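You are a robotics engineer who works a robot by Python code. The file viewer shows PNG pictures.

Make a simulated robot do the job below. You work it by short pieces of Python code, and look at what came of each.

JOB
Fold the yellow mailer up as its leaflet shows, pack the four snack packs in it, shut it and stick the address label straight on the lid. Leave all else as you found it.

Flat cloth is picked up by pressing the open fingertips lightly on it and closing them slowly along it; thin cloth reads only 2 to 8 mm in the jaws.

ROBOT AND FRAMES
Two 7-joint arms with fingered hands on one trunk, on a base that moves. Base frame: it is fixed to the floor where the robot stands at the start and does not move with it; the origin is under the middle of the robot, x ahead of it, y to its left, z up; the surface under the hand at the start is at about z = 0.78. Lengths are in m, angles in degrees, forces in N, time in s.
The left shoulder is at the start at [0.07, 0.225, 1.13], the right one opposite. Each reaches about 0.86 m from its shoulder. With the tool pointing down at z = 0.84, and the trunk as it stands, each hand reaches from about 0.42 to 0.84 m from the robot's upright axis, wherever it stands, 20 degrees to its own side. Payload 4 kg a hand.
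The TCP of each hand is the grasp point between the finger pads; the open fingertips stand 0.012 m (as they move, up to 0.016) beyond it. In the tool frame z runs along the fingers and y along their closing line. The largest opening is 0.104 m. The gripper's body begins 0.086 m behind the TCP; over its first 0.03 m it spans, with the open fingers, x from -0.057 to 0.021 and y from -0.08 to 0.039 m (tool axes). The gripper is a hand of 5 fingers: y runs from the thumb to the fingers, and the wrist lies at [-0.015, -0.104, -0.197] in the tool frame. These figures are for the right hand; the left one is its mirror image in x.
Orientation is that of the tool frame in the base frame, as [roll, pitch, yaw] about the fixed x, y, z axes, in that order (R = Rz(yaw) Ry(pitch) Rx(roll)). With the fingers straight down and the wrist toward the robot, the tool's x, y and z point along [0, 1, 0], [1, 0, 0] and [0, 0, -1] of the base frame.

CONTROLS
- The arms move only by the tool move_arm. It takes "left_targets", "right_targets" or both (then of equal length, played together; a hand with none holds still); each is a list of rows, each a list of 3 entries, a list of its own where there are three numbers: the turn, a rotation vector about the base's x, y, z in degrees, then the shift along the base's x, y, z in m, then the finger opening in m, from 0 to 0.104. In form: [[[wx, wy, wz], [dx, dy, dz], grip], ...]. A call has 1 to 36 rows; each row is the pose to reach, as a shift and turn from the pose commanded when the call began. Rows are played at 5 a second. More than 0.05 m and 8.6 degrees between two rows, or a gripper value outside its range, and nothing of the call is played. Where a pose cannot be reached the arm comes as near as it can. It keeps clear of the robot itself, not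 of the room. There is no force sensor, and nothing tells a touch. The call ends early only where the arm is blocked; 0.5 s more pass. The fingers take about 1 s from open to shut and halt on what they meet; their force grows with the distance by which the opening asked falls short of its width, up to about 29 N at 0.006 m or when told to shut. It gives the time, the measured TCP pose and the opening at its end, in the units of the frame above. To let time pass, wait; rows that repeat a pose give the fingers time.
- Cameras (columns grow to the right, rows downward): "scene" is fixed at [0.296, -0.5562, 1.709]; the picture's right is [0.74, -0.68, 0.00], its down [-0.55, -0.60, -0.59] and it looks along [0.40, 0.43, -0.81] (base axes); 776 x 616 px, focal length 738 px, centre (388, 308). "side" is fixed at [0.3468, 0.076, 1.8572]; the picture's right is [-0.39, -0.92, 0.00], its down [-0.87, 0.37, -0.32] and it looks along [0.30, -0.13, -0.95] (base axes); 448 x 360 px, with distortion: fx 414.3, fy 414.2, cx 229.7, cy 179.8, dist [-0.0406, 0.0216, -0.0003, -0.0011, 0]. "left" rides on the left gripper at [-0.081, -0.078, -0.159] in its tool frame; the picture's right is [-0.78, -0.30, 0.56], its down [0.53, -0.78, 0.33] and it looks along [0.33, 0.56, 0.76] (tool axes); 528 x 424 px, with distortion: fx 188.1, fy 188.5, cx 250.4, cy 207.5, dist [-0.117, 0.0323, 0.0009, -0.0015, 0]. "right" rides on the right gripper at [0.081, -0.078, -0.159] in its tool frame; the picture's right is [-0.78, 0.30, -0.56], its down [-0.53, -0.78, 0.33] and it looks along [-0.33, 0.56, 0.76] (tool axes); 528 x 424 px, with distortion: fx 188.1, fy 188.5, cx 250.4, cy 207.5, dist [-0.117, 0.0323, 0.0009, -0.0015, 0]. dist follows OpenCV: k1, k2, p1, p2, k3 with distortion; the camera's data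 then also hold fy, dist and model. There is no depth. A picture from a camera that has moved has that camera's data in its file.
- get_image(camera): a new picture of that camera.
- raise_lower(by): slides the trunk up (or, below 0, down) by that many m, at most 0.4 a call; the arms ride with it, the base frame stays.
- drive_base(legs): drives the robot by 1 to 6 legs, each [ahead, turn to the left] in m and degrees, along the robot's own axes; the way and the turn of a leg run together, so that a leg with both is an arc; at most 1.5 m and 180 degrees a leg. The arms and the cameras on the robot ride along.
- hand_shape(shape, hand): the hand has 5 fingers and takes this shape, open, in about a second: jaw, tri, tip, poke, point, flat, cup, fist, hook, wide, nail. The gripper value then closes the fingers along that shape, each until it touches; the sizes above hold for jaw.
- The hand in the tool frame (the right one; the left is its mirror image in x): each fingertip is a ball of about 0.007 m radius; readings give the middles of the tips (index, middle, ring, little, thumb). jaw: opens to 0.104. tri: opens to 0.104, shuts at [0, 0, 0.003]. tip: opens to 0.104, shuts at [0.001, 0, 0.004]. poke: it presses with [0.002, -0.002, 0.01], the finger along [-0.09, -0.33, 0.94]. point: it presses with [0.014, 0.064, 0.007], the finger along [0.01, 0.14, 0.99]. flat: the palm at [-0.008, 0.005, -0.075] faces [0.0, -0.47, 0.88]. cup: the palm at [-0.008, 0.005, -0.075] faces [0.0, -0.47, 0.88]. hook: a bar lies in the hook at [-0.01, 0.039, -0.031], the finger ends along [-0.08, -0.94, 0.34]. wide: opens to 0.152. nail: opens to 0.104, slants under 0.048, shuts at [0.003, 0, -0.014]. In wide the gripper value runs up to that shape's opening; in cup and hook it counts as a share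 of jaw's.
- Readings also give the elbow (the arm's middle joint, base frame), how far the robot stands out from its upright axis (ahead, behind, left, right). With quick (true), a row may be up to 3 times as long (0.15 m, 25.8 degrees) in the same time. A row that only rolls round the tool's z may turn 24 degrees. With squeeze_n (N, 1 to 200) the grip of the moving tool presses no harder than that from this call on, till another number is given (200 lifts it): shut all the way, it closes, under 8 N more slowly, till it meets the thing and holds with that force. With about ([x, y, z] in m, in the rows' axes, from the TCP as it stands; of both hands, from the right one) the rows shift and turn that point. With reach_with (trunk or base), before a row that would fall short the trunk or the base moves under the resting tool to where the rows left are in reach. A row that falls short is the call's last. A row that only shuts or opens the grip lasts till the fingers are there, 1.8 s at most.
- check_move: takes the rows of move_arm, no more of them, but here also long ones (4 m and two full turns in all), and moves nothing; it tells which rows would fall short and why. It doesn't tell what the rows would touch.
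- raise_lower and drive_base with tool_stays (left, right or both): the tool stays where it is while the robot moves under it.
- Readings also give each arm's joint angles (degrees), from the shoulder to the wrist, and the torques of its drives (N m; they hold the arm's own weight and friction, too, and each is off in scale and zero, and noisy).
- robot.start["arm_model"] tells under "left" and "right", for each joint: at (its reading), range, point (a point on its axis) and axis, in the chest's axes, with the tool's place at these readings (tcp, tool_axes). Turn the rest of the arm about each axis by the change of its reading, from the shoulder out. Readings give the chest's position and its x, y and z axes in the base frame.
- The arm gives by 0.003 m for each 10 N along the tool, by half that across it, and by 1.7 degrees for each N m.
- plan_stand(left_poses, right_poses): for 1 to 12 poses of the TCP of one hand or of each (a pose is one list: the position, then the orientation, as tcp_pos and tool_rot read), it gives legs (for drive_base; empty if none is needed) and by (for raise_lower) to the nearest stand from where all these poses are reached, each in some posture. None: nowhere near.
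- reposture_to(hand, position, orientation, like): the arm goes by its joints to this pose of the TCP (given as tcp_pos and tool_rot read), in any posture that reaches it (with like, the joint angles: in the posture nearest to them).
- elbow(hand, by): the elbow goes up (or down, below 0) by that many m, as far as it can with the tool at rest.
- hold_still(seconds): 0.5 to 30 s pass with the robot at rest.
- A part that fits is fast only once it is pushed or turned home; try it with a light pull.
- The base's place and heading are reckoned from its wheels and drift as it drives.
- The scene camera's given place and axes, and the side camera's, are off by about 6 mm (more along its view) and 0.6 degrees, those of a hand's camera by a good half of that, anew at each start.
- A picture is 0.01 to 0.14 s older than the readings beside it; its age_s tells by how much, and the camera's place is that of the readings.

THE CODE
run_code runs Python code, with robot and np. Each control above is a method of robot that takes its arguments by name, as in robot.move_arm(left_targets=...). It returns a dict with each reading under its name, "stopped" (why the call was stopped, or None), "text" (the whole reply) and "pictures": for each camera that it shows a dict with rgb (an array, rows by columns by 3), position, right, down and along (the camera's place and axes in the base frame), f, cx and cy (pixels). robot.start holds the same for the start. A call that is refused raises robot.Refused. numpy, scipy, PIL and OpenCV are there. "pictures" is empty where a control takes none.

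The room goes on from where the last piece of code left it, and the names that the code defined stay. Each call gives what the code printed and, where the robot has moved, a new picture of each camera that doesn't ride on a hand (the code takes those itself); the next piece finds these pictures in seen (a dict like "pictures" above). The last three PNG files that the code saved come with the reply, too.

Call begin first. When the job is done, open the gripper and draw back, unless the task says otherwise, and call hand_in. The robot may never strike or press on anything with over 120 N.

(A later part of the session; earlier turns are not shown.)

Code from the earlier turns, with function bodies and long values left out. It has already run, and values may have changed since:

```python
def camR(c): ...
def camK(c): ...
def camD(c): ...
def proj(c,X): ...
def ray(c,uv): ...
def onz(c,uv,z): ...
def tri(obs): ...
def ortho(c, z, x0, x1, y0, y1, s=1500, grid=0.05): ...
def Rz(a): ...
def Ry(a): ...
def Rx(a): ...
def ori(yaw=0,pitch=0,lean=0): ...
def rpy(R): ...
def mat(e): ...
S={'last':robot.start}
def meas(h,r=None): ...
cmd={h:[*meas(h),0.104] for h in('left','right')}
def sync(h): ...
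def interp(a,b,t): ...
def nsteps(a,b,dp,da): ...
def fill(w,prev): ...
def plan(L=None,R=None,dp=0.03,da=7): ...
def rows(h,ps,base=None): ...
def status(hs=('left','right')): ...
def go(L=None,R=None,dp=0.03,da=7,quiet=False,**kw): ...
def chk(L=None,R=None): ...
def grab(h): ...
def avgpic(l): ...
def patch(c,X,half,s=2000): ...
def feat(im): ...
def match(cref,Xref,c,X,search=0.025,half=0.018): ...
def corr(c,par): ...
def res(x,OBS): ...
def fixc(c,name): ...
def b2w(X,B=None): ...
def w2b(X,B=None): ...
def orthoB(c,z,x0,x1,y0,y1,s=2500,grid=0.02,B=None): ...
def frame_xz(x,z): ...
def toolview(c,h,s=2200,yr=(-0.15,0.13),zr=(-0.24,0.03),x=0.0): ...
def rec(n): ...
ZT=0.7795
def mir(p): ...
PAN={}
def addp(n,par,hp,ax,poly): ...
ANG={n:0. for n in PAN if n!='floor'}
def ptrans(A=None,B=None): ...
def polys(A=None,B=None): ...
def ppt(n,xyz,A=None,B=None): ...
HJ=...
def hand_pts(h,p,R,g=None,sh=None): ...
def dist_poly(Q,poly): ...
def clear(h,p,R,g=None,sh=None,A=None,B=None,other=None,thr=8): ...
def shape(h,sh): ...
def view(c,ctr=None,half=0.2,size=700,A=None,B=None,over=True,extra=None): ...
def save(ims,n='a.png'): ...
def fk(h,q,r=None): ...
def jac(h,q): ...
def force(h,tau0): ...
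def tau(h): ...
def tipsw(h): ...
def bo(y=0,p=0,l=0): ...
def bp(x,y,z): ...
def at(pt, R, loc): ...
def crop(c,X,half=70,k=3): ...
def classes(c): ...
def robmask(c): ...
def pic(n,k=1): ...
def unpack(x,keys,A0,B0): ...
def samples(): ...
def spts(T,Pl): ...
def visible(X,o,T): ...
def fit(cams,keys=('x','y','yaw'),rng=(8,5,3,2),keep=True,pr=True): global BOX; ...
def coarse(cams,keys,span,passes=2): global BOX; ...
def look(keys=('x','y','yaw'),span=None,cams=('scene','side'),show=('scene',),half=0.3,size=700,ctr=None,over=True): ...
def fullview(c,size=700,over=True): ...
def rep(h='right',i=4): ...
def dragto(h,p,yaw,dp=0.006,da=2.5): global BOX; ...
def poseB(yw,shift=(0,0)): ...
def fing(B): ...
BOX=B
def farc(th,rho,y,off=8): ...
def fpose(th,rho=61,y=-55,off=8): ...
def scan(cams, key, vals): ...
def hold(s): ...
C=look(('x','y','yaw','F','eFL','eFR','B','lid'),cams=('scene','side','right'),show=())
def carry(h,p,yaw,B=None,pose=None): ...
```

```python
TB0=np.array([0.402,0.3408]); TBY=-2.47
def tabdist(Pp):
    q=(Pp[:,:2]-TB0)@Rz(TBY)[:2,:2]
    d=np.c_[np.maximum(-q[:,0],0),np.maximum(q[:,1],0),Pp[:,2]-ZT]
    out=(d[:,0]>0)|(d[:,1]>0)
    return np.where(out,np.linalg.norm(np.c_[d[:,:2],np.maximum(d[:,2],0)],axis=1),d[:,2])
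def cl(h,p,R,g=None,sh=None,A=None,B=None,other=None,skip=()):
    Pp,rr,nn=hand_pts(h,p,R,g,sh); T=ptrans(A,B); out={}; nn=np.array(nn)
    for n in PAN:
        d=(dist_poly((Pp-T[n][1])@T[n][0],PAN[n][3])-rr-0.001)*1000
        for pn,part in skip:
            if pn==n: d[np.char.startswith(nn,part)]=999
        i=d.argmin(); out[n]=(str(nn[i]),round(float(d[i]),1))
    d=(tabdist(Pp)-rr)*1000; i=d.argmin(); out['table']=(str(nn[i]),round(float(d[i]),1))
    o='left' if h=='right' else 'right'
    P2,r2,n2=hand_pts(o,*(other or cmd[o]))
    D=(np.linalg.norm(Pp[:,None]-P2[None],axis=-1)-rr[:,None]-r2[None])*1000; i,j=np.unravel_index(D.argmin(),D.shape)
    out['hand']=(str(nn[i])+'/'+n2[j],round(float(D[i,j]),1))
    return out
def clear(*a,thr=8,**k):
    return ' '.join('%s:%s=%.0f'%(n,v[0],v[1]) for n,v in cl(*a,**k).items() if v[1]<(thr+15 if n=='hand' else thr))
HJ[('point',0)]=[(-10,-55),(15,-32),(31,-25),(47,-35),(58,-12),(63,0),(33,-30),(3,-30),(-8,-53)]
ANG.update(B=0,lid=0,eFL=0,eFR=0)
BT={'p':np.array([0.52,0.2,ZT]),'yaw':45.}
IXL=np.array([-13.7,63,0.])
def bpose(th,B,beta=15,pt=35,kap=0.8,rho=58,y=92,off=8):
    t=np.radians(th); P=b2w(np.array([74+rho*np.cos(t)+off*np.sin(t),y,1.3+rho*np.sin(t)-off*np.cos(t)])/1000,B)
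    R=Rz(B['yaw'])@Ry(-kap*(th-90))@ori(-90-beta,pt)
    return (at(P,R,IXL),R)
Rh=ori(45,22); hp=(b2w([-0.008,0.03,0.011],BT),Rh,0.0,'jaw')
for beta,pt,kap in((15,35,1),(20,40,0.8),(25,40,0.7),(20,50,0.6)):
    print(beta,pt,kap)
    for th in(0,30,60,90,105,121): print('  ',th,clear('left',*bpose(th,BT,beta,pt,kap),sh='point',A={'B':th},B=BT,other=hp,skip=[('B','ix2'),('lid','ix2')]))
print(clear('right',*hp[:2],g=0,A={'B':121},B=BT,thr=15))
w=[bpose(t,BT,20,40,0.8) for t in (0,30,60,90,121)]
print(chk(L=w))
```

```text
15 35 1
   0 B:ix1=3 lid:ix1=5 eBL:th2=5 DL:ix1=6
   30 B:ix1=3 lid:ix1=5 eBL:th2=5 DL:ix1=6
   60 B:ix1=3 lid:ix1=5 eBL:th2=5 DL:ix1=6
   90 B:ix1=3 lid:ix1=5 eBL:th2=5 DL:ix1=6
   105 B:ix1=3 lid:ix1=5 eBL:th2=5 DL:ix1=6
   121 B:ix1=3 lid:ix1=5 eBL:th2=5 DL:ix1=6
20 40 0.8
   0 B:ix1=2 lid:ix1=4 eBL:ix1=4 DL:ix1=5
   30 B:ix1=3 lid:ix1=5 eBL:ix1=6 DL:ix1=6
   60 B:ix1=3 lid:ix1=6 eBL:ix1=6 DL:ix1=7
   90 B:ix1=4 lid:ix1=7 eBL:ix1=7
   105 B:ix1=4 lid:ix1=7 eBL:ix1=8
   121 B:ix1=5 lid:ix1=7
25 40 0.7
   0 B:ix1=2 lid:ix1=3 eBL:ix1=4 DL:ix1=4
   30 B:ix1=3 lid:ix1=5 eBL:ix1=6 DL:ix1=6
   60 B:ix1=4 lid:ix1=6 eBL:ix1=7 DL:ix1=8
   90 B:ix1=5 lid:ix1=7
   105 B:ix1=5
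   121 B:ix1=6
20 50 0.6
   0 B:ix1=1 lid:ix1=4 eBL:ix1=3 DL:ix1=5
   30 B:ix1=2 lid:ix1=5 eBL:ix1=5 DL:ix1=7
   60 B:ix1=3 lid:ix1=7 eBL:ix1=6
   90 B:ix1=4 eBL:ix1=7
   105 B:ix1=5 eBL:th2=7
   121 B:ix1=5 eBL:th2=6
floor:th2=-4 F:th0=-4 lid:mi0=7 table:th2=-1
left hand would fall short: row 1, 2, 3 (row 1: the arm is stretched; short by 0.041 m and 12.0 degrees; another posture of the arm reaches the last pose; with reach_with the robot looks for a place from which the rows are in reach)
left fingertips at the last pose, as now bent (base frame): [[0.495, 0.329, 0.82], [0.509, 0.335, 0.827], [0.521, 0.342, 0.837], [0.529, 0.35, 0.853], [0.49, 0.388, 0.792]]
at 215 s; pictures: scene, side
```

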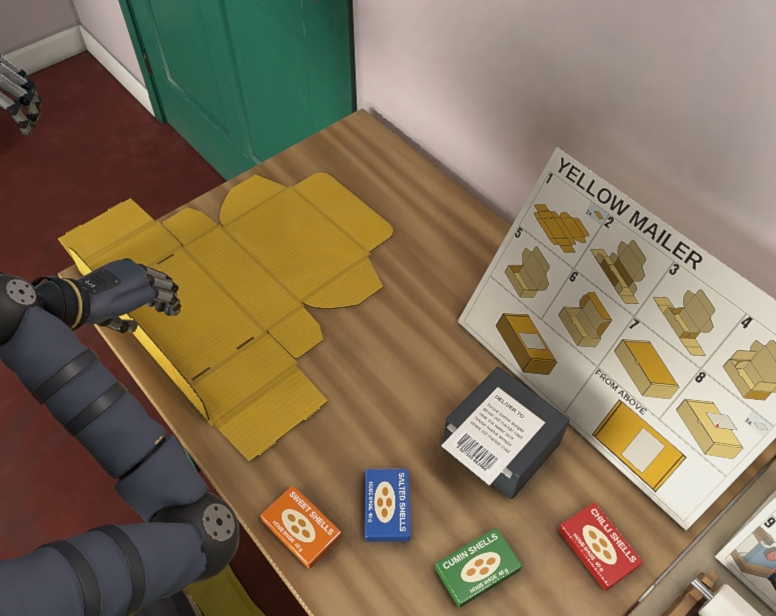

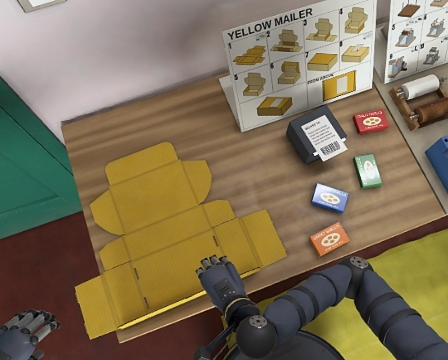

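```python
def wristd(h,p,R):
    s=1 if h=='left' else -1
    return np.linalg.norm(p+R@np.array([0.015*s,-0.104,-0.197])-(np.array(S['last']['chest position'])+[0.0698,0.225*s,-0.002]))
BT={'p':np.array([0.515,0.205,ZT]),'yaw':50.}
hp=(b2w([-0.0,0.03,0.015],BT),ori(50,15),0.0,'jaw')
for beta,pt,kap in((15,50,1),(20,55,1),(15,60,1),(20,50,0.8),(20,60,0.8)):
    print(beta,pt,kap)
    for th in(0,30,60,90,121):
        w=bpose(th,BT,beta,pt,kap); print('  ',th,'%.3f'%wristd('left',*w),clear('left',*w,sh='point',A={'B':th},B=BT,other=hp,skip=[('B','ix'),('lid','ix'),('DL','ix'),('eBL','ix')],thr=15))
for pt in (10,15,20):
  for x in (0,8,16):
    print(pt,x,clear('right',b2w([x/1000,0.03,0.014],BT),ori(50,pt),g=0,A={'B':121},B=BT,thr=12))
for pt in (-10,0,10):
  for x in (0,15,30):
    R_=ori(50,pt); print('point',pt,x,clear('right',at(b2w([x/1000,0.03,0.009],BT),R_,[13.8,63,0]),R_,sh='point',A={'B':121},B=BT,thr=12,skip=[('floor','ix')]))
```

```text
15 50 1
   0 0.606 B:th2=15 eBL:th2=5
   30 0.606 B:th2=15 eBL:th2=5
   60 0.581 B:th2=15 eBL:th2=5
   90 0.535 B:th2=15 eBL:th2=5
   121 0.474 B:th2=15 eBL:th2=5
20 55 1
   0 0.607 eBL:th2=8
   30 0.620 eBL:th2=8
   60 0.605 eBL:th2=8
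   90 0.565 eBL:th2=8
   121 0.504 eBL:th2=8
15 60 1
   0 0.576 B:th2=13 eBL:th2=4
   30 0.593 B:th2=13 eBL:th2=4
   60 0.588 B:th2=13 eBL:th2=4
   90 0.560 B:th2=13 eBL:th2=4
   121 0.514 B:th2=13 eBL:th2=4
20 50 0.8
   0 0.641 eBL:th2=10
   30 0.631 eBL:th2=10
   60 0.600 eBL:th2=9
   90 0.553 eBL:th2=8
   121 0.495 eBL:th2=7
20 60 0.8
   0 0.623 eBL:th2=12
   30 0.626 eBL:th2=11
   60 0.610 eBL:th2=9
   90 0.577 B:th2=14 eBL:th2=8
   121 0.532 B:th2=13 eBL:th2=6
10 0 floor:th2=0 B:mi0=-0 lid:palm=-14 table:th2=3
10 8 floor:th2=0 B:mi0=-8 lid:palm=-15 table:th2=3
10 16 floor:th2=0 B:mi0=-10 lid:palm=-14 table:th2=3
15 0 floor:th2=-0 B:mi0=3 lid:mi0=-9 table:th2=2
15 8 floor:th2=-0 B:mi0=-5 lid:palm=-15 table:th2=2
15 16 floor:th2=-0 B:mi0=-10 lid:palm=-15 table:th2=2
20 0 floor:th2=-0 F:th0=7 B:mi0=6 lid:mi0=-4 table:th2=2
20 8 floor:th2=-0 B:mi0=-1 lid:mi0=-10 table:th2=2
20 16 floor:th2=-0 B:mi0=-9 lid:palm=-15 table:th2=2
point -10 0 F:th0=-5 table:ix2=2
point -10 15 F:th0=10 lid:mi0=2 T:wrist=7 table:ix2=2
point -10 30 B:ix0=9 lid:palm=-10 T:wrist=-7 table:ix2=2
point 0 0 F:th0=-15 table:ix2=2
point 0 15 F:th0=-5 table:ix2=2
point 0 30 F:th0=9 lid:mi0=4 table:ix2=2
point 10 0 F:th1=-9 table:ix2=2
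point 10 15 F:th0=-13 table:ix2=2
point 10 30 F:th0=-9 table:ix2=2
at 215 s; pictures: none, as the robot has not moved
```

```python
Rg=bo(0,0); g=(bp(-72.5,-25,56),Rg)
print(chk(R=[(bp(-74,-25,100),Rg),g]+carry('right',(0.515,0.205),50,pose=g)).split('\nright fingertips')[0])
go(L=[([0.42,0.5,1.02],ori(-50,25))],quiet=True)
go(R=[(bp(-73,-25,105),Rg),g],dp=0.015)
go(R=[(None,None,0.012)],quiet=True,squeeze_n=10); go(R=[(None,None,0.0)]); print(S['last']['right_fingertips'])
go(R=carry('right',(0.515,0.205),50),dp=0.008,da=3)
BOX={'p':np.array([0.515,0.205,ZT]),'yaw':50.}
C=look(('x','y','yaw','F','B','lid'),span=(10,10,15,0,0,0),cams=('scene','side','right'),show=('scene','side'),half=0.36,size=600)
```

```text
every row is in reach
right p [0.4298 0.1123 0.835 ] err mm [-1.3 -1.7 -0.5] rot err [-0.1 -0.1  0. ] gap 0.0348 q [  55   -1  -79  104   18 -108   84]
right p [0.4302 0.114  0.8357] err mm [-0.9  0.   0.2] rot err [-0.1 -0.1  0.1] gap 0.0 q [  55   -1  -78  104   18 -108   84]
[[0.0065, 0.0042, 0.0047], [-0.0107, 0.0059, 0.0041], [-0.0278, 0.0032, 0.0012], [-0.0437, 0.0039, -0.0115], [0.0002, -0.0103, 0.0039]]
right p [0.489  0.1332 0.835 ] err mm [ 1.5 -0.2 -0.5] rot err [ 0.2 -0.1 -0.2] gap 0.0 q [ 62   9 -76  95  44 -68  33]
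fit [0.5357 0.1942] yaw 32.4 {'F': 90.1, 'B': 2.0, 'lid': -2.5} med 0.45 n 1832
at 225 s; pictures: scene, side, a.png
```

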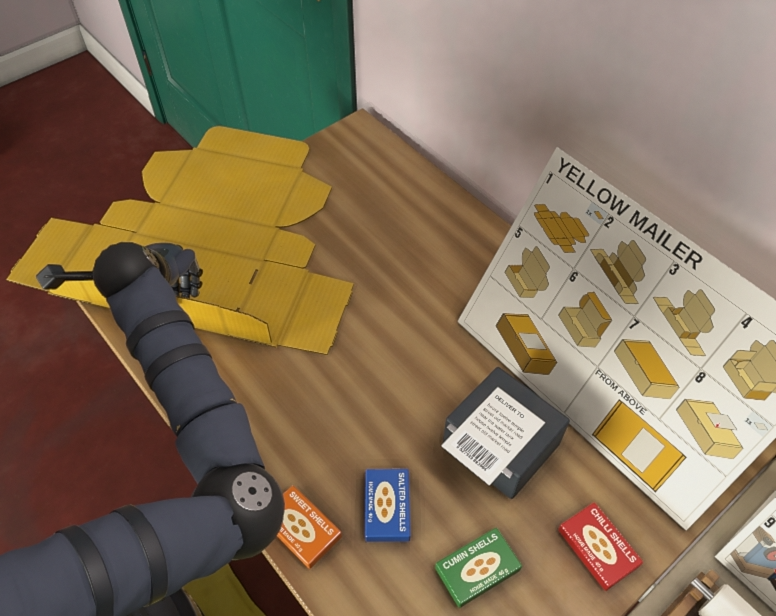

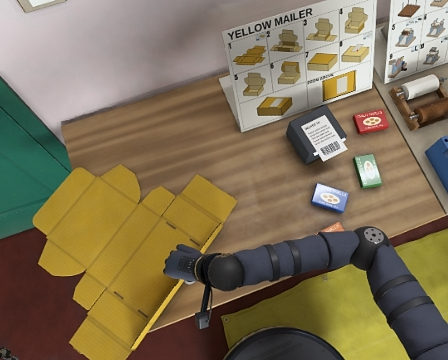

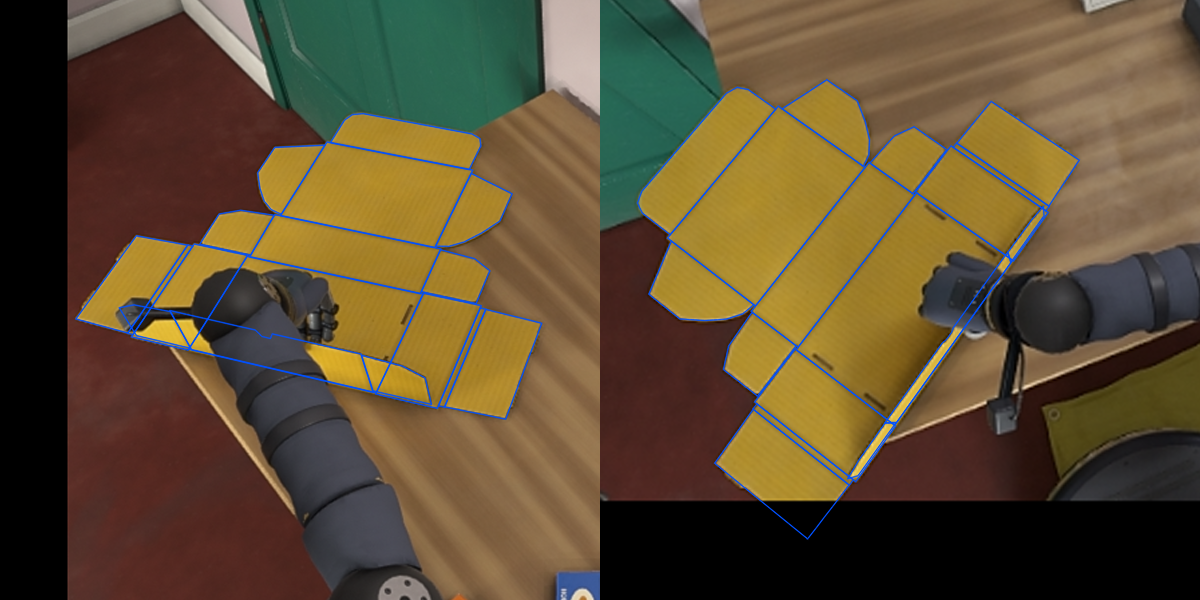

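```python
w=carry('right',(0.515,0.205),50); print(chk(R=w)[:60])
go(R=w,dp=0.006,da=3)
BOX={'p':np.array([0.515,0.205,ZT]),'yaw':50.}; ANG.update(B=0,lid=0)
C=look(('x','y','yaw','F'),span=(10,10,15,0),cams=('scene','side','right'),show=())
print(S['last']['right_fingertips'])
```

```text
every row is in reach
right fingertips at the last pose, as 
right p [0.4869 0.1322 0.8353] err mm [-0.7 -0.3 -0.2] rot err [-0.  -0.3 -0.3] gap 0.0 q [ 65  10 -77  91  59 -61  10]
fit [0.5146 0.2049] yaw 50.9 {'F': 89.3} med 0.42 n 1876
[[0.0064, 0.007, 0.0053], [-0.0095, 0.0039, 0.0029], [-0.0278, 0.0001, -0.0007], [-0.0434, 0.0024, -0.0127], [0.0012, -0.0082, 0.0033]]
at 227 s; pictures: scene, side
```

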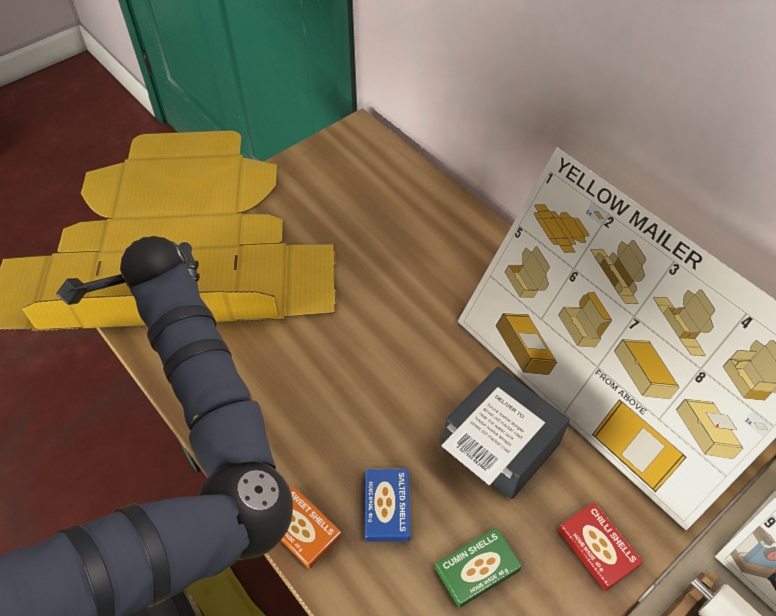

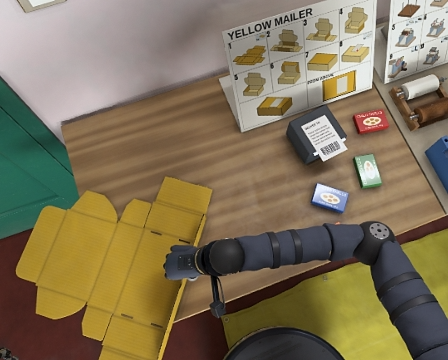

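```python
go(R=[(None,None,0.04)],quiet=True,squeeze_n=200); go(R=[(cmd['right'][0]+[0,0,0.085],)],quiet=True)
shape('right','point'); shape('left','point')
look(('x','y','yaw','F'),cams=('scene','side','right'),show=())
IXR=np.array([13.8,63,0.]); Rh=bo(0,0)
go(R=[(at(bp(28,35,130),Rh,IXR),Rh),(at(bp(28,35,16),Rh,IXR),Rh)],dp=0.02); t0=tau('right')
go(R=[(at(bp(28,35,3),Rh,IXR),Rh)],dp=0.004); rep('right',0)
def bw(th,**k): return bpose(th,BOX,18,58,1,**k)
w0=bw(0,off=20); sft=Rz(BOX['yaw'])@np.array([0,0.13,0])
path=[(w0[0]+sft+[0,0,0.16],w0[1]),(w0[0]+sft,w0[1]),w0]
print(chk(L=path+[bw(t) for t in(0,30,60,90,121)]).split('\nleft fingertips')[0])
for w in plan(L=path)['left'][::2]: print(clear('left',*w,thr=15),end=' | ')
```

```text
fit [0.5114 0.2053] yaw 53.0 {'F': 89.4} med 0.45 n 1813
right p [0.4723 0.1895 0.7961] err mm [-1.1 -0.6  0.6] rot err [-0.1  0.2  0.1] gap 0.0 q [ 62   0 -83  85  43 -62  34]
right p [0.4723 0.1903 0.7865] err mm [-1.1  0.2  4. ] rot err [ 0.7 -0.3  0.1] gap 0.0 q [ 61   1 -84  85  41 -60  34]
F [ 0.1 -1.   7.2] tip [27.3 35.7  7.4] err [-0.5  1.   4. ]
every row is in reach
 |  |  |  |  |  |  |  |  |  |  | eBL:ix2=12 | B:ix2=12 eBL:ix2=12 |
at 236 s; pictures: scene, side
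```

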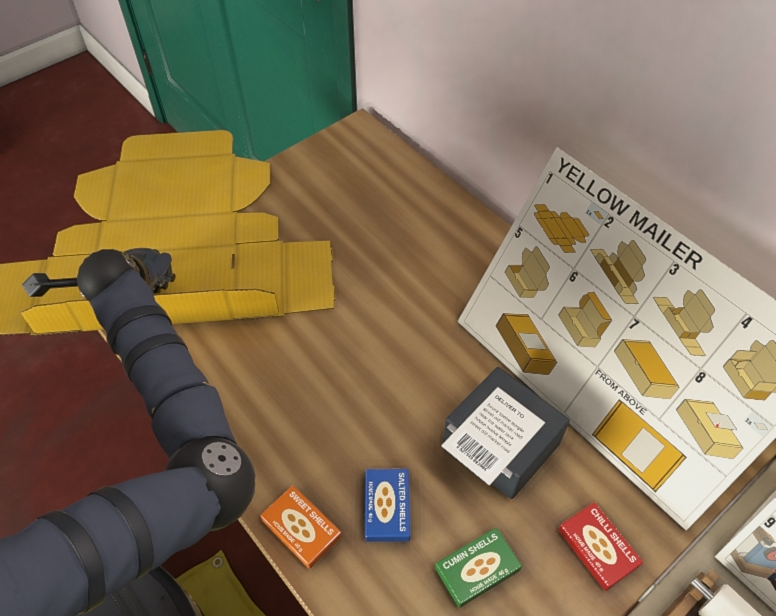

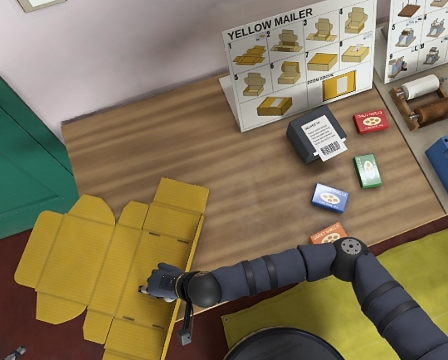

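```python
go(R=[(cmd['right'][0]-[0,0,0.003],)],quiet=True); rep('right',0)
go(L=path[:2],dp=0.03); print(S['last']['left_elbow'])
go(L=path[2:],dp=0.015); t0=tau('left')
go(L=[bw(t) for t in(0,8,15)],dp=0.004,quiet=True); rep('left',0)
go(L=[bw(t) for t in(25,35,45)],dp=0.005,quiet=True); rep('left',0)
ANG['B']=45
C=look(('x','y','yaw','B','lid','eBL','eBR'),span=(4,4,4,15,20,10,10),cams=('scene','side','right'),show=('scene','right'),half=0.33,size=550,ctr=bp(80,0,60))
```

```text
F [-0.1 -2.1 12.1] tip [27.5 37.   9.4] err [-0.1  1.1  6.2]
left p [0.3584 0.418  0.7367] err mm [-0.9 -0.1 -0.8] rot err [ 0.1 -0.1 -0.1] gap 0.0 q [ -3  16  50  50 120 -98 -26]
[0.066, 0.3344, 0.8181]
left p [0.4646 0.3392 0.7378] err mm [ 1.4 -0.8  0.3] rot err [ 0.1 -0.1 -0.2] gap 0.0 q [  6   8  44  53 114 -87 -28]
F [ 1.1  0.5 -5.2] tip [133.5  91.1   5.4] err [ 1.5 -1.2 -0.7]
F [ 2.3  1.5 -5.4] tip [121.7  92.6  34.3] err [ 1.2  0.1 -1.4]
fit [0.51   0.2065] yaw 53.1 {'B': 43.1, 'lid': -2.0, 'eBL': -0.3, 'eBR': -1.4} med 0.50 n 1452
at 247 s; pictures: scene, side, a.png
```

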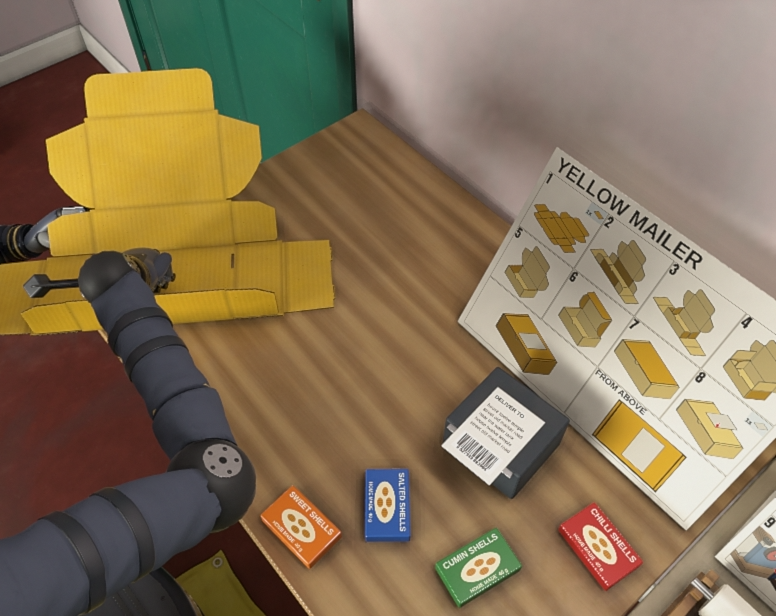

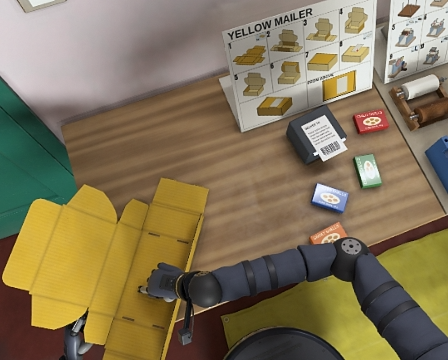

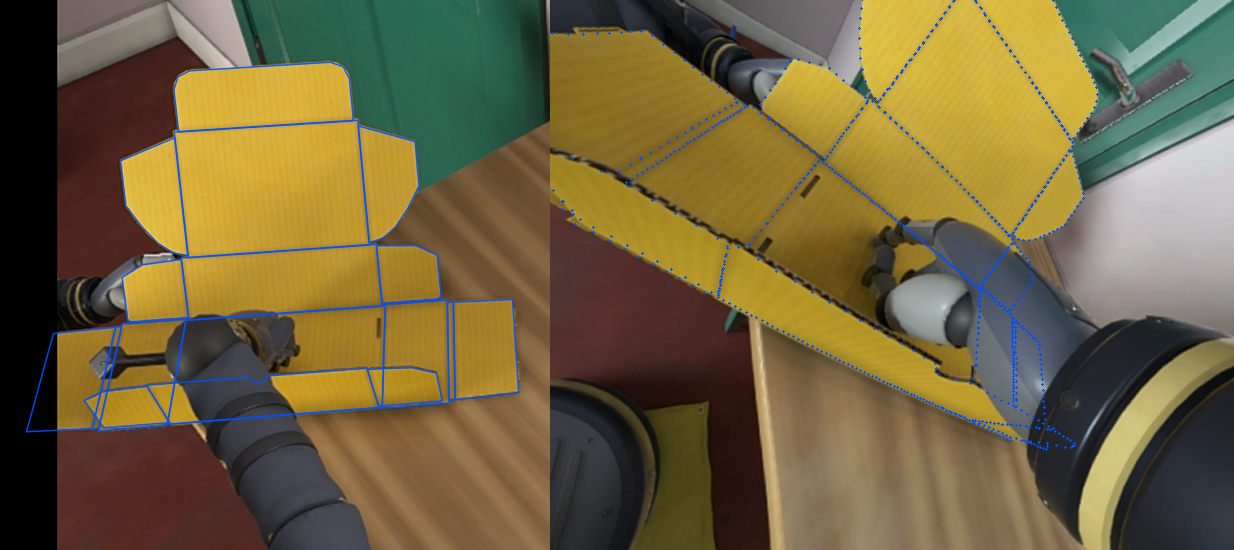

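```python
ANG.update(eBL=0,eBR=0)
go(L=[bw(t) for t in(55,65,75,85,95,105)],dp=0.005,quiet=True); rep('left',0)
ANG['B']=103; look(('x','y','yaw','B','lid','F'),cams=('scene','side','right'),show=())
print(clear('right',*meas('right'),A={'B':121},thr=12))
go(L=[bw(t) for t in(112,118,123)],dp=0.004,quiet=True); rep('left',0)
ANG['B']=121; C=look(('x','y','yaw','B','lid'),span=(3,3,3,6,10),cams=('scene','side'),show=())
im=view(C['scene'],half=0.3,size=550,ctr=bp(0,0,100))
go(L=[bw(t) for t in(112,100,90,80,72)],dp=0.005,quiet=True)
ANG['B']=87; C=look(('x','y','yaw','B','lid','F'),span=(3,3,3,10,10,0),cams=('scene','side','right'),show=())
save([im,view(C['scene'],half=0.3,size=550,ctr=bp(0,0,100))])
```

```text
F [ 2.2 -0.3 -2. ] tip [66.  91.2 62.8] err [1.  0.  2.1]
fit [0.5099 0.2058] yaw 53.5 {'B': 105.0, 'lid': -2.5, 'F': 90.8} med 0.44 n 1452
floor:ix2=-2 F:th0=5 lid:mi0=10 table:ix2=1
F [ 0.2 -0.7  1.9] tip [49.1 92.3 57.7] err [1.3 0.3 1.5]
fit [0.5099 0.2053] yaw 53.8 {'B': 121.0, 'lid': 0.6} med 0.43 n 1043
fit [0.5096 0.2061] yaw 53.3 {'B': 76.5, 'lid': -0.1, 'F': 90.4} med 0.44 n 1435
at 254 s; pictures: scene, side, a.png
```

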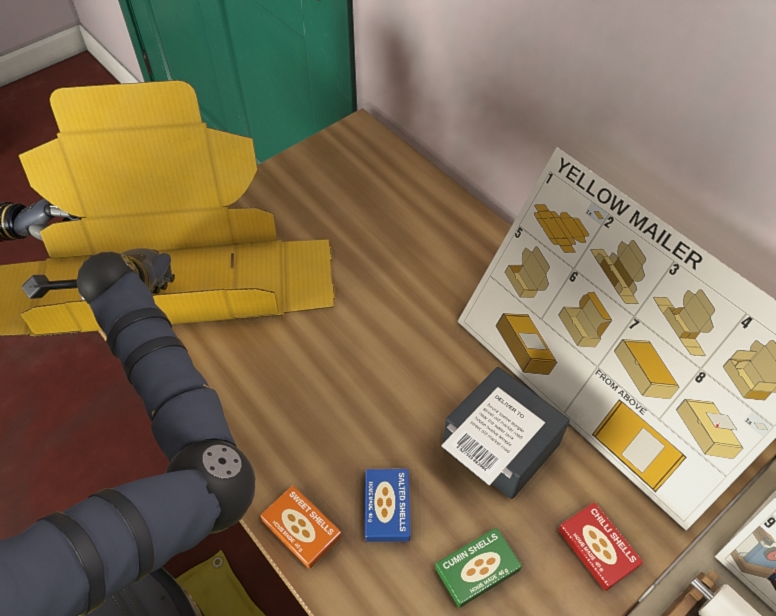

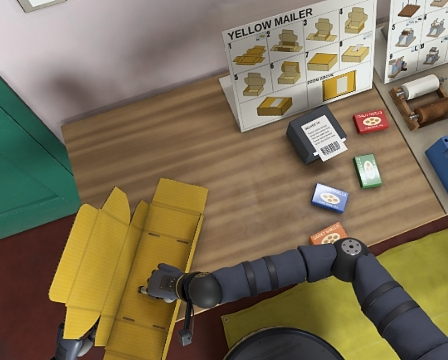

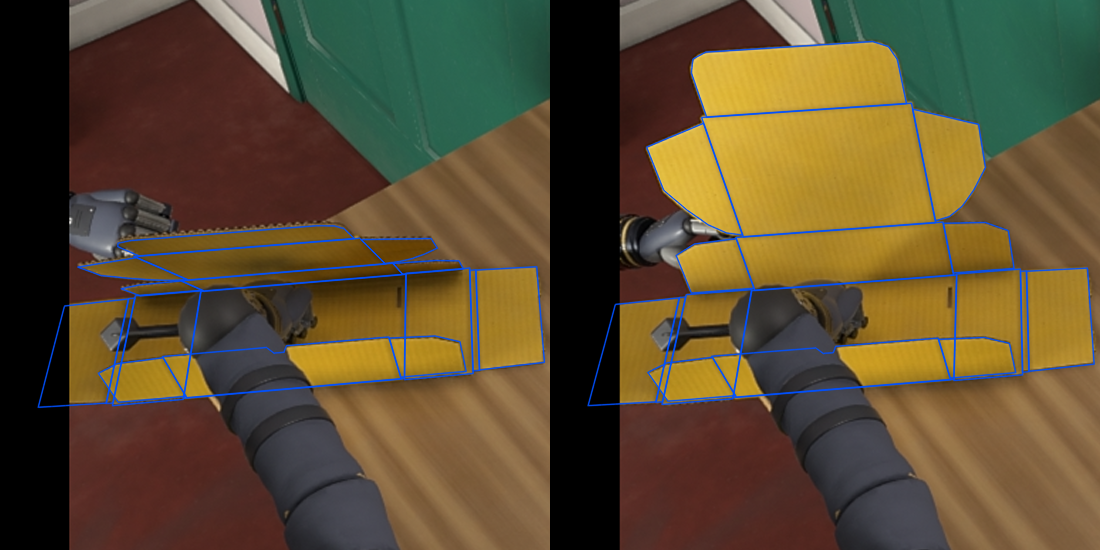

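```python
go(L=[bw(t) for t in(80,90,100,110,120)],dp=0.006,quiet=True); ANG['B']=119
for th in (126,130,134):
    go(L=[bw(th)],dp=0.003,quiet=True); rep('left',0); ANG['B']+=4
    C=look(('x','y','yaw','B','lid'),span=(2,2,2,5,10),cams=('scene','side'),show=()); print(clear('right',*meas('right')))
    if np.linalg.norm(force('left',t0))>9: break
save([view(C['scene'],half=0.25,size=500,ctr=bp(0,0,100)),fullview(pic('right'),500)])
```

```text
F [0.9 0.  0.6] tip [49.1 92.2 53.3] err [ 0.1 -0.3  0.4]
fit [0.5098 0.2057] yaw 53.9 {'B': 130.4, 'lid': -8.1} med 0.50 n 1080
floor:ix2=-1 F:th0=6 lid:mi0=-5 table:ix2=1
F [2.4 0.4 1.7] tip [46.3 92.4 52. ] err [ 0.9 -0.1  1.1]
fit [0.51   0.2066] yaw 53.6 {'B': 131.8, 'lid': -5.3} med 0.46 n 1075
floor:ix2=-2 F:th0=5 B:ix0=8 lid:mi0=-9 table:ix2=0
F [1.6 2.6 4. ] tip [43.9 91.8 50.9] err [3.1 0.7 2.4]
fit [0.5095 0.2057] yaw 53.6 {'B': 131.6, 'lid': -6.0} med 0.44 n 1077
floor:ix2=-2 F:th0=5 B:ix0=8 lid:mi0=-8 table:ix2=0
at 259 s; pictures: scene, side, a.png
```

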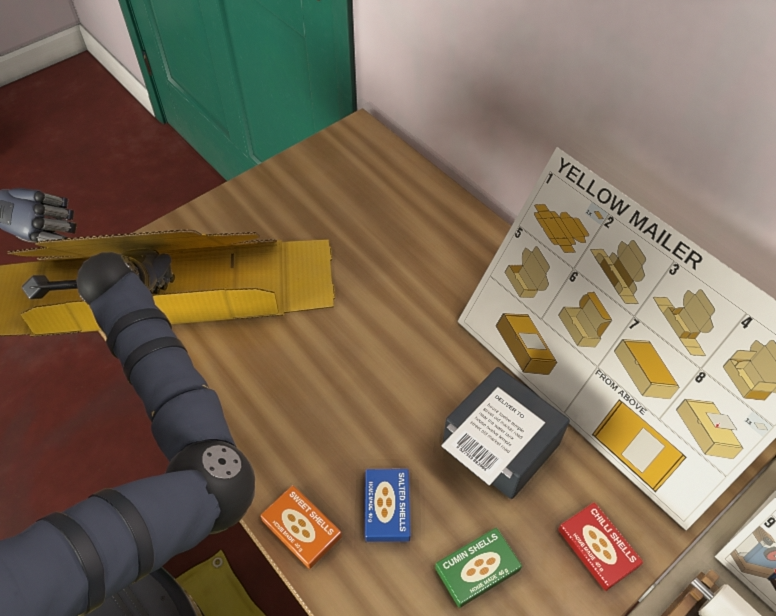

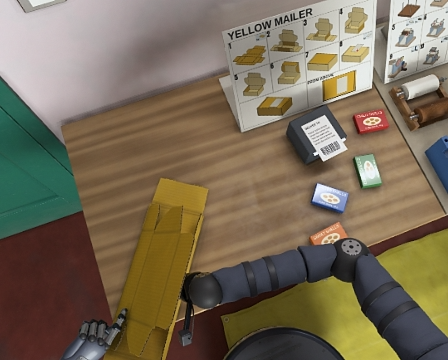

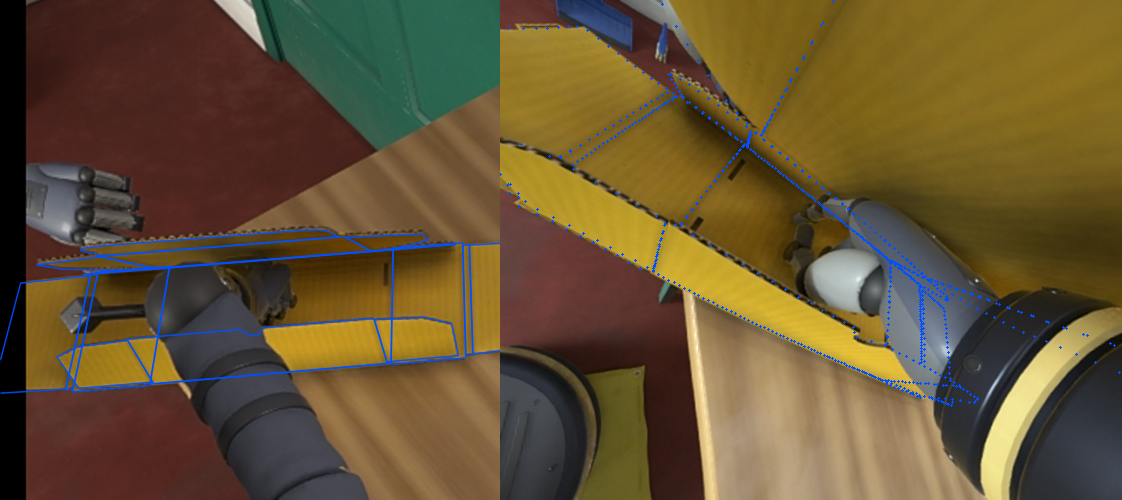

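```python
go(L=[bw(t) for t in(125,115,105,95,88,80,72)],dp=0.004,quiet=True)
ANG.update(B=85,lid=-3); C=look(('x','y','yaw','B','lid','F'),span=(3,3,3,10,10,0),cams=('scene','side','right'),show=())
fit([C['scene'],C['side'],C['right']],('x','y','yaw','B','lid','F','eBL','eBR','T'),rng=(3,2),keep=False);
```

```text
fit [0.5095 0.2052] yaw 53.5 {'B': 94.2, 'lid': 0.1, 'F': 90.4} med 0.43 n 1442
fit [0.5096 0.2052] yaw 53.4 {'B': 94.1, 'lid': 0.3, 'F': 90.3, 'eBL': 0.9, 'eBR': 2.3, 'T': -0.2} med 0.39 n 1425
at 262 s; pictures: scene, side
```

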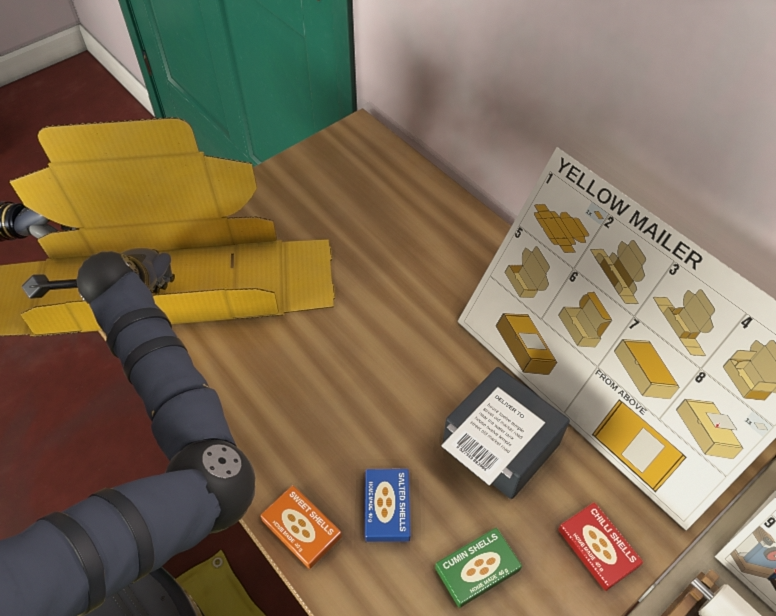

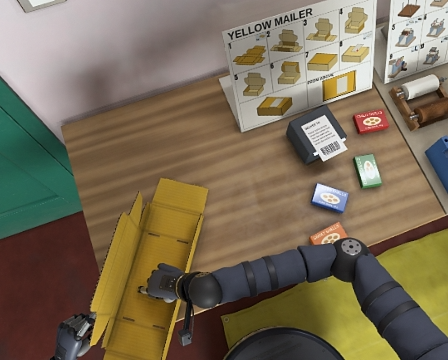

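```python
def earpose(n,phi,yw,pt=40,rho=56,hh=40,off=8.5,lean=0):
    s=1 if n[2]=='L' else -1; sx=1 if n[1]=='B' else -1
    P=ppt(n,np.array([sx*(74+hh),s*(113+rho),-off])/1000,{n:phi}); R=bo(s*yw,pt,s*lean)
    return (at(P,R,IXL if s>0 else IXR),R)
def ywB(phi): return np.interp(phi,[0,60,125],[-108,-95,-75])
def ywF(phi): return np.interp(phi,[0,60,125],[-45,-65,-95])
for phi in(-15,0,30,60,90,110,123):
    w=earpose('eBL',phi,ywB(phi)); print(phi,'%.2f'%wristd('left',*w),clear('left',*w,A={'eBL':max(phi,0)},skip=[('eBL','ix2')],thr=10))
for phi in(-15,0,30,60,90,110,123):
    w=earpose('eFL',phi,ywF(phi)); print(phi,'%.2f'%wristd('left',*w),clear('left',*w,A={'eFL':max(phi,0),'eBL':85},skip=[('eFL','ix2')],thr=10))
print(chk(L=[earpose('eBL',p,ywB(p)) for p in(-15,30,60,90,123)]+[earpose('eFL',p,ywF(p)) for p in(123,90,60,30,-15)]).split('\nleft fingertips')[0])
```

```text
-15 0.52 
0 0.51 eBL:ix1=5
30 0.46 eBL:ix1=8
60 0.42 
90 0.38 
110 0.36 
123 0.36 eBL:ix1=10
-15 0.27 
0 0.27 eFL:ix1=7
30 0.28 eFL:ix1=10
60 0.30 
90 0.34 
110 0.36 eBL:ix1=9
123 0.38 eBL:mi0=1
left hand would fall short: row 10 (row 10: the arm would meet the robot's body; short by 0.022 m and 4.0 degrees; another posture of the arm reaches the last pose; with reach_with the robot looks for a place from which the rows are in reach)
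at 262 s; pictures: scene, side
```

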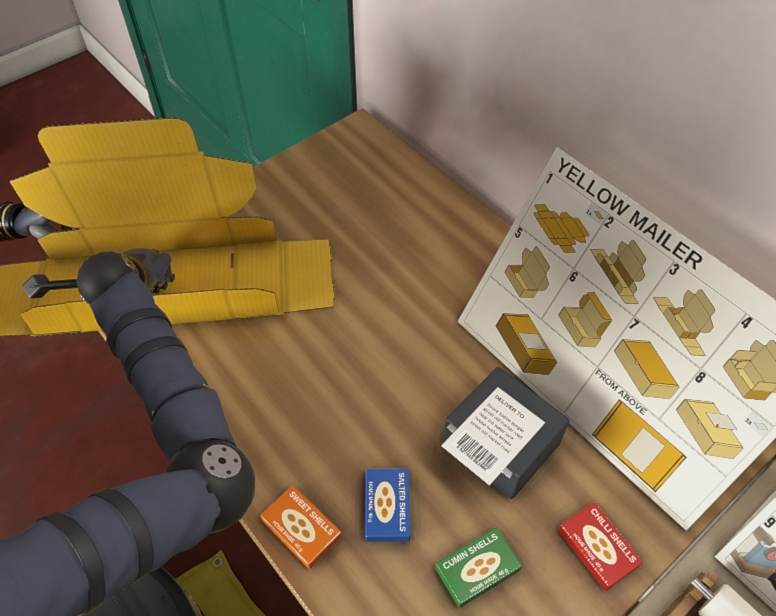

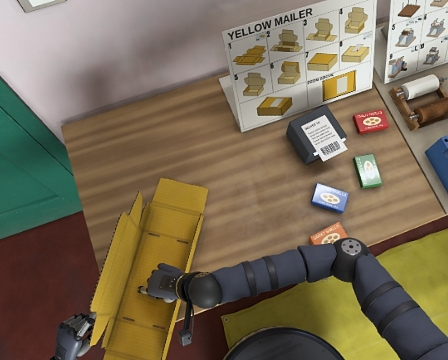

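```python
go(L=[bw(72,y=165),earpose('eBL',-15,ywB(0))],dp=0.015,quiet=True); t0=tau('left')
go(L=[earpose('eBL',p,ywB(p)) for p in(0,15,30,45,60,75,90,100,110,122)],dp=0.006,quiet=True); rep('left',0)
ANG['eBL']=120; C={n:pic(n) for n in('side','right','left')}; scan([C['right'],C['left'],C['side']],'eBL',np.arange(90,140,1.))
im=fullview(C['left'],480)
go(L=[earpose('eBL',p,ywB(p)) for p in(110,95,80,65)],dp=0.006,quiet=True)
C={n:pic(n) for n in('scene','side','right','left')}; scan([C['right'],C['left'],C['side']],'eBL',np.arange(50,120,1.))
fit(list(C.values()),('x','y','yaw','B','lid','F','eBL'),rng=(4,3,2))
save([im,fullview(C['left'],480)])
```

```text
F [-3.   8.2 12.7] tip [18.3 97.9 45.1] err [1.7 5.6 8.2]
eBL [(119.0, 2.5), (130.0, 1.9), (134.0, 1.9)]
eBL [(112.0, 3.0), (53.0, 2.2), (65.0, 2.1)]
fit [0.515  0.2032] yaw 56.1 {'B': 97.8, 'lid': -3.5, 'F': 92.8, 'eBL': 108.0} med 0.62 n 645
at 273 s; pictures: scene, side, a.png
```

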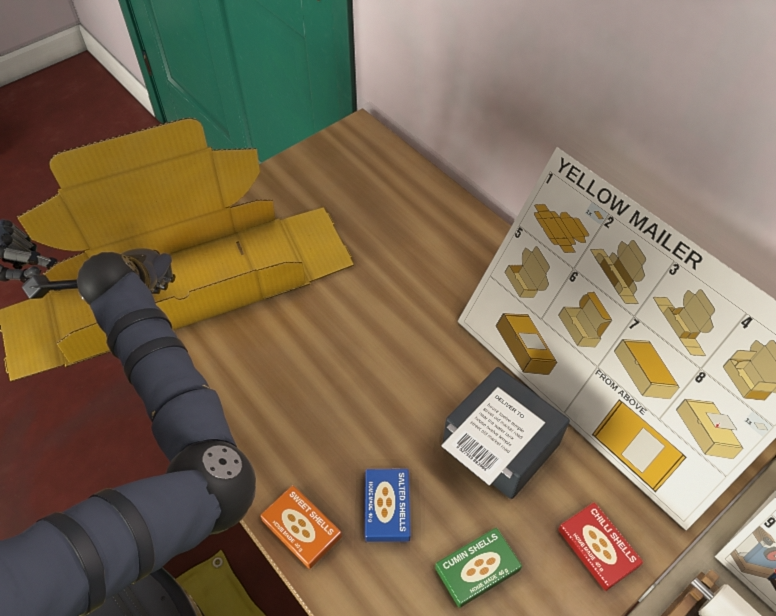

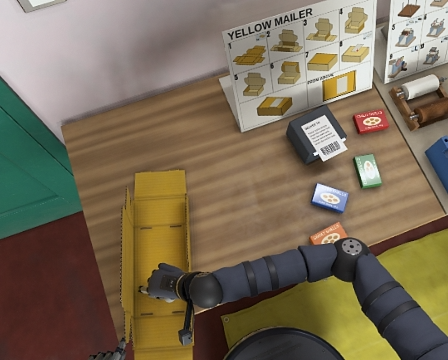

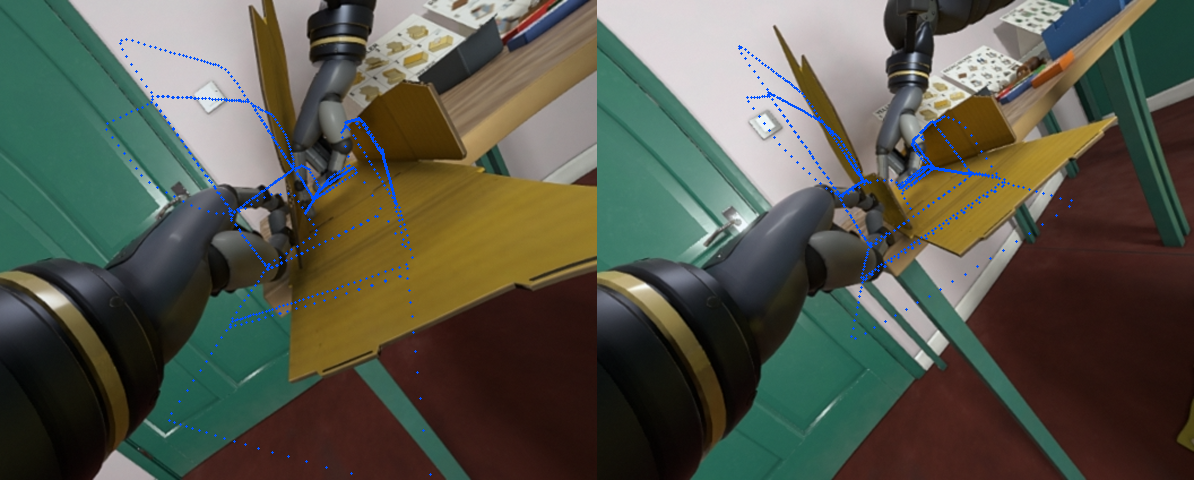

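```python
pin=tipsw('right')[0]; BOX={'p':np.array([pin[0],pin[1],ZT])-Rz(81)@np.array([.028,.036,0]),'yaw':81.}
ANG.update(B=94,lid=0,F=90,eBL=0)
C=look(('x','y','yaw','B','lid','F','eBL','eFL','SL'),span=(15,15,20,10,10,10,30,10,10),cams=('scene','side','right'),show=())
C['left']=pic('left'); status(); print(clear('left',*meas('left'),thr=15)); print(clear('right',*meas('right'),thr=15))
save([view(C['scene'],half=0.3,size=550),fullview(C['right'],550)]); save(crop(C['left'],tipsw('left')[0],90,4),'b.png')
```

```text
fit [0.5315 0.1838] yaw 71.1 {'B': 99.0, 'lid': -1.3, 'F': 90.9, 'eBL': 4.3, 'eFL': 0.8, 'SL': 0.0} med 0.43 n 1673
left p [0.3786 0.3508 0.7774] err mm [-1.  -1.1  0.7] rot err [0.1 0.2 0.1] gap 0.0961 q [-28  25  34 106 108 -63 -80]
right p [0.472  0.1913 0.7867] err mm [-1.4  1.2  7.2] rot err [ 1.4 -0.7 -0.1] gap 0.0956 q [ 61   1 -84  85  40 -60  34]
eBL:ix2=5
floor:ix2=-1 B:ix2=12 table:ix2=2
at 273 s; pictures: a.png, b.png
```

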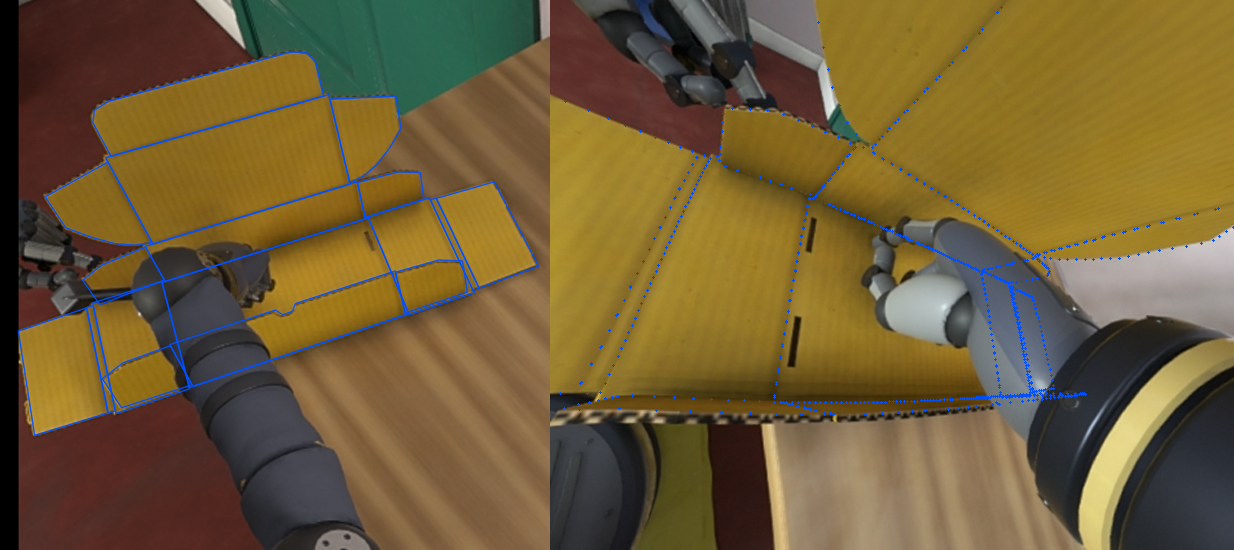

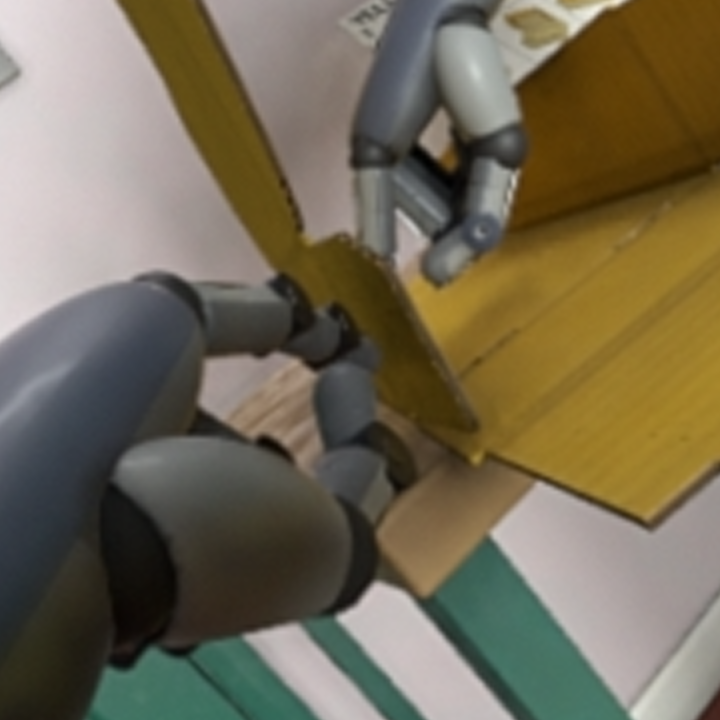

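```python
def bv(x,y,z): return Rz(BOX['yaw'])@np.array([x,y,z])/1000
go(L=[(cmd['left'][0]+bv(20,50,20),),(cmd['left'][0]+bv(20,120,120),),([0.36,0.52,1.02],ori(-30,20))],quiet=True)
go(R=[(cmd['right'][0]+bv(-3,0,15),),(cmd['right'][0]+bv(-15,-10,60),),(cmd['right'][0]+bv(-30,-20,130),)],dp=0.015,quiet=True)
shape('right','jaw'); go(R=[(None,None,0.035)],quiet=True)
C=look(('x','y','yaw','B','lid','F','eBL'),span=(5,5,5,10,10,0,0),cams=('scene','side','right'),show=())
def pinch_move(h,p,yaw,yb=-25,extra=0):
    global BOX
    Rg=bo(0,0); P=ppt('F',[-0.074-0.055,yb/1000,0]); g=(P+bv(1,0,0),Rg); a='L' if h=='left' else 'R'
    tx=chk(**{a:[(g[0]+[0,0,0.05],Rg),g]+carry(h,p,yaw,pose=g)})
    if not tx.startswith('every'): print(tx); return
    go(**{a:[(g[0]+[0,0,0.05],Rg,0.035),g]},dp=0.02,quiet=True)
    go(**{a:[(None,None,0.012)]},quiet=True); go(**{a:[(None,None,0.0)]},quiet=True,squeeze_n=200)
    go(**{a:carry(h,p,yaw)},dp=0.008,da=3,quiet=True)
    BOX={'p':np.array([*p,ZT]),'yaw':yaw}
    look(('x','y','yaw'),span=(15,15,30),cams=('scene','side'),show=())
pinch_move('right',(0.54,0.15),35)
```

```text
fit [0.5311 0.1839] yaw 71.1 {'B': 99.2, 'lid': -1.6, 'F': 89.7, 'eBL': 5.0} med 0.43 n 1879
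fit [0.5487 0.1453] yaw 27.1 {} med 0.57 n 1315
at 289 s; pictures: scene, side
```

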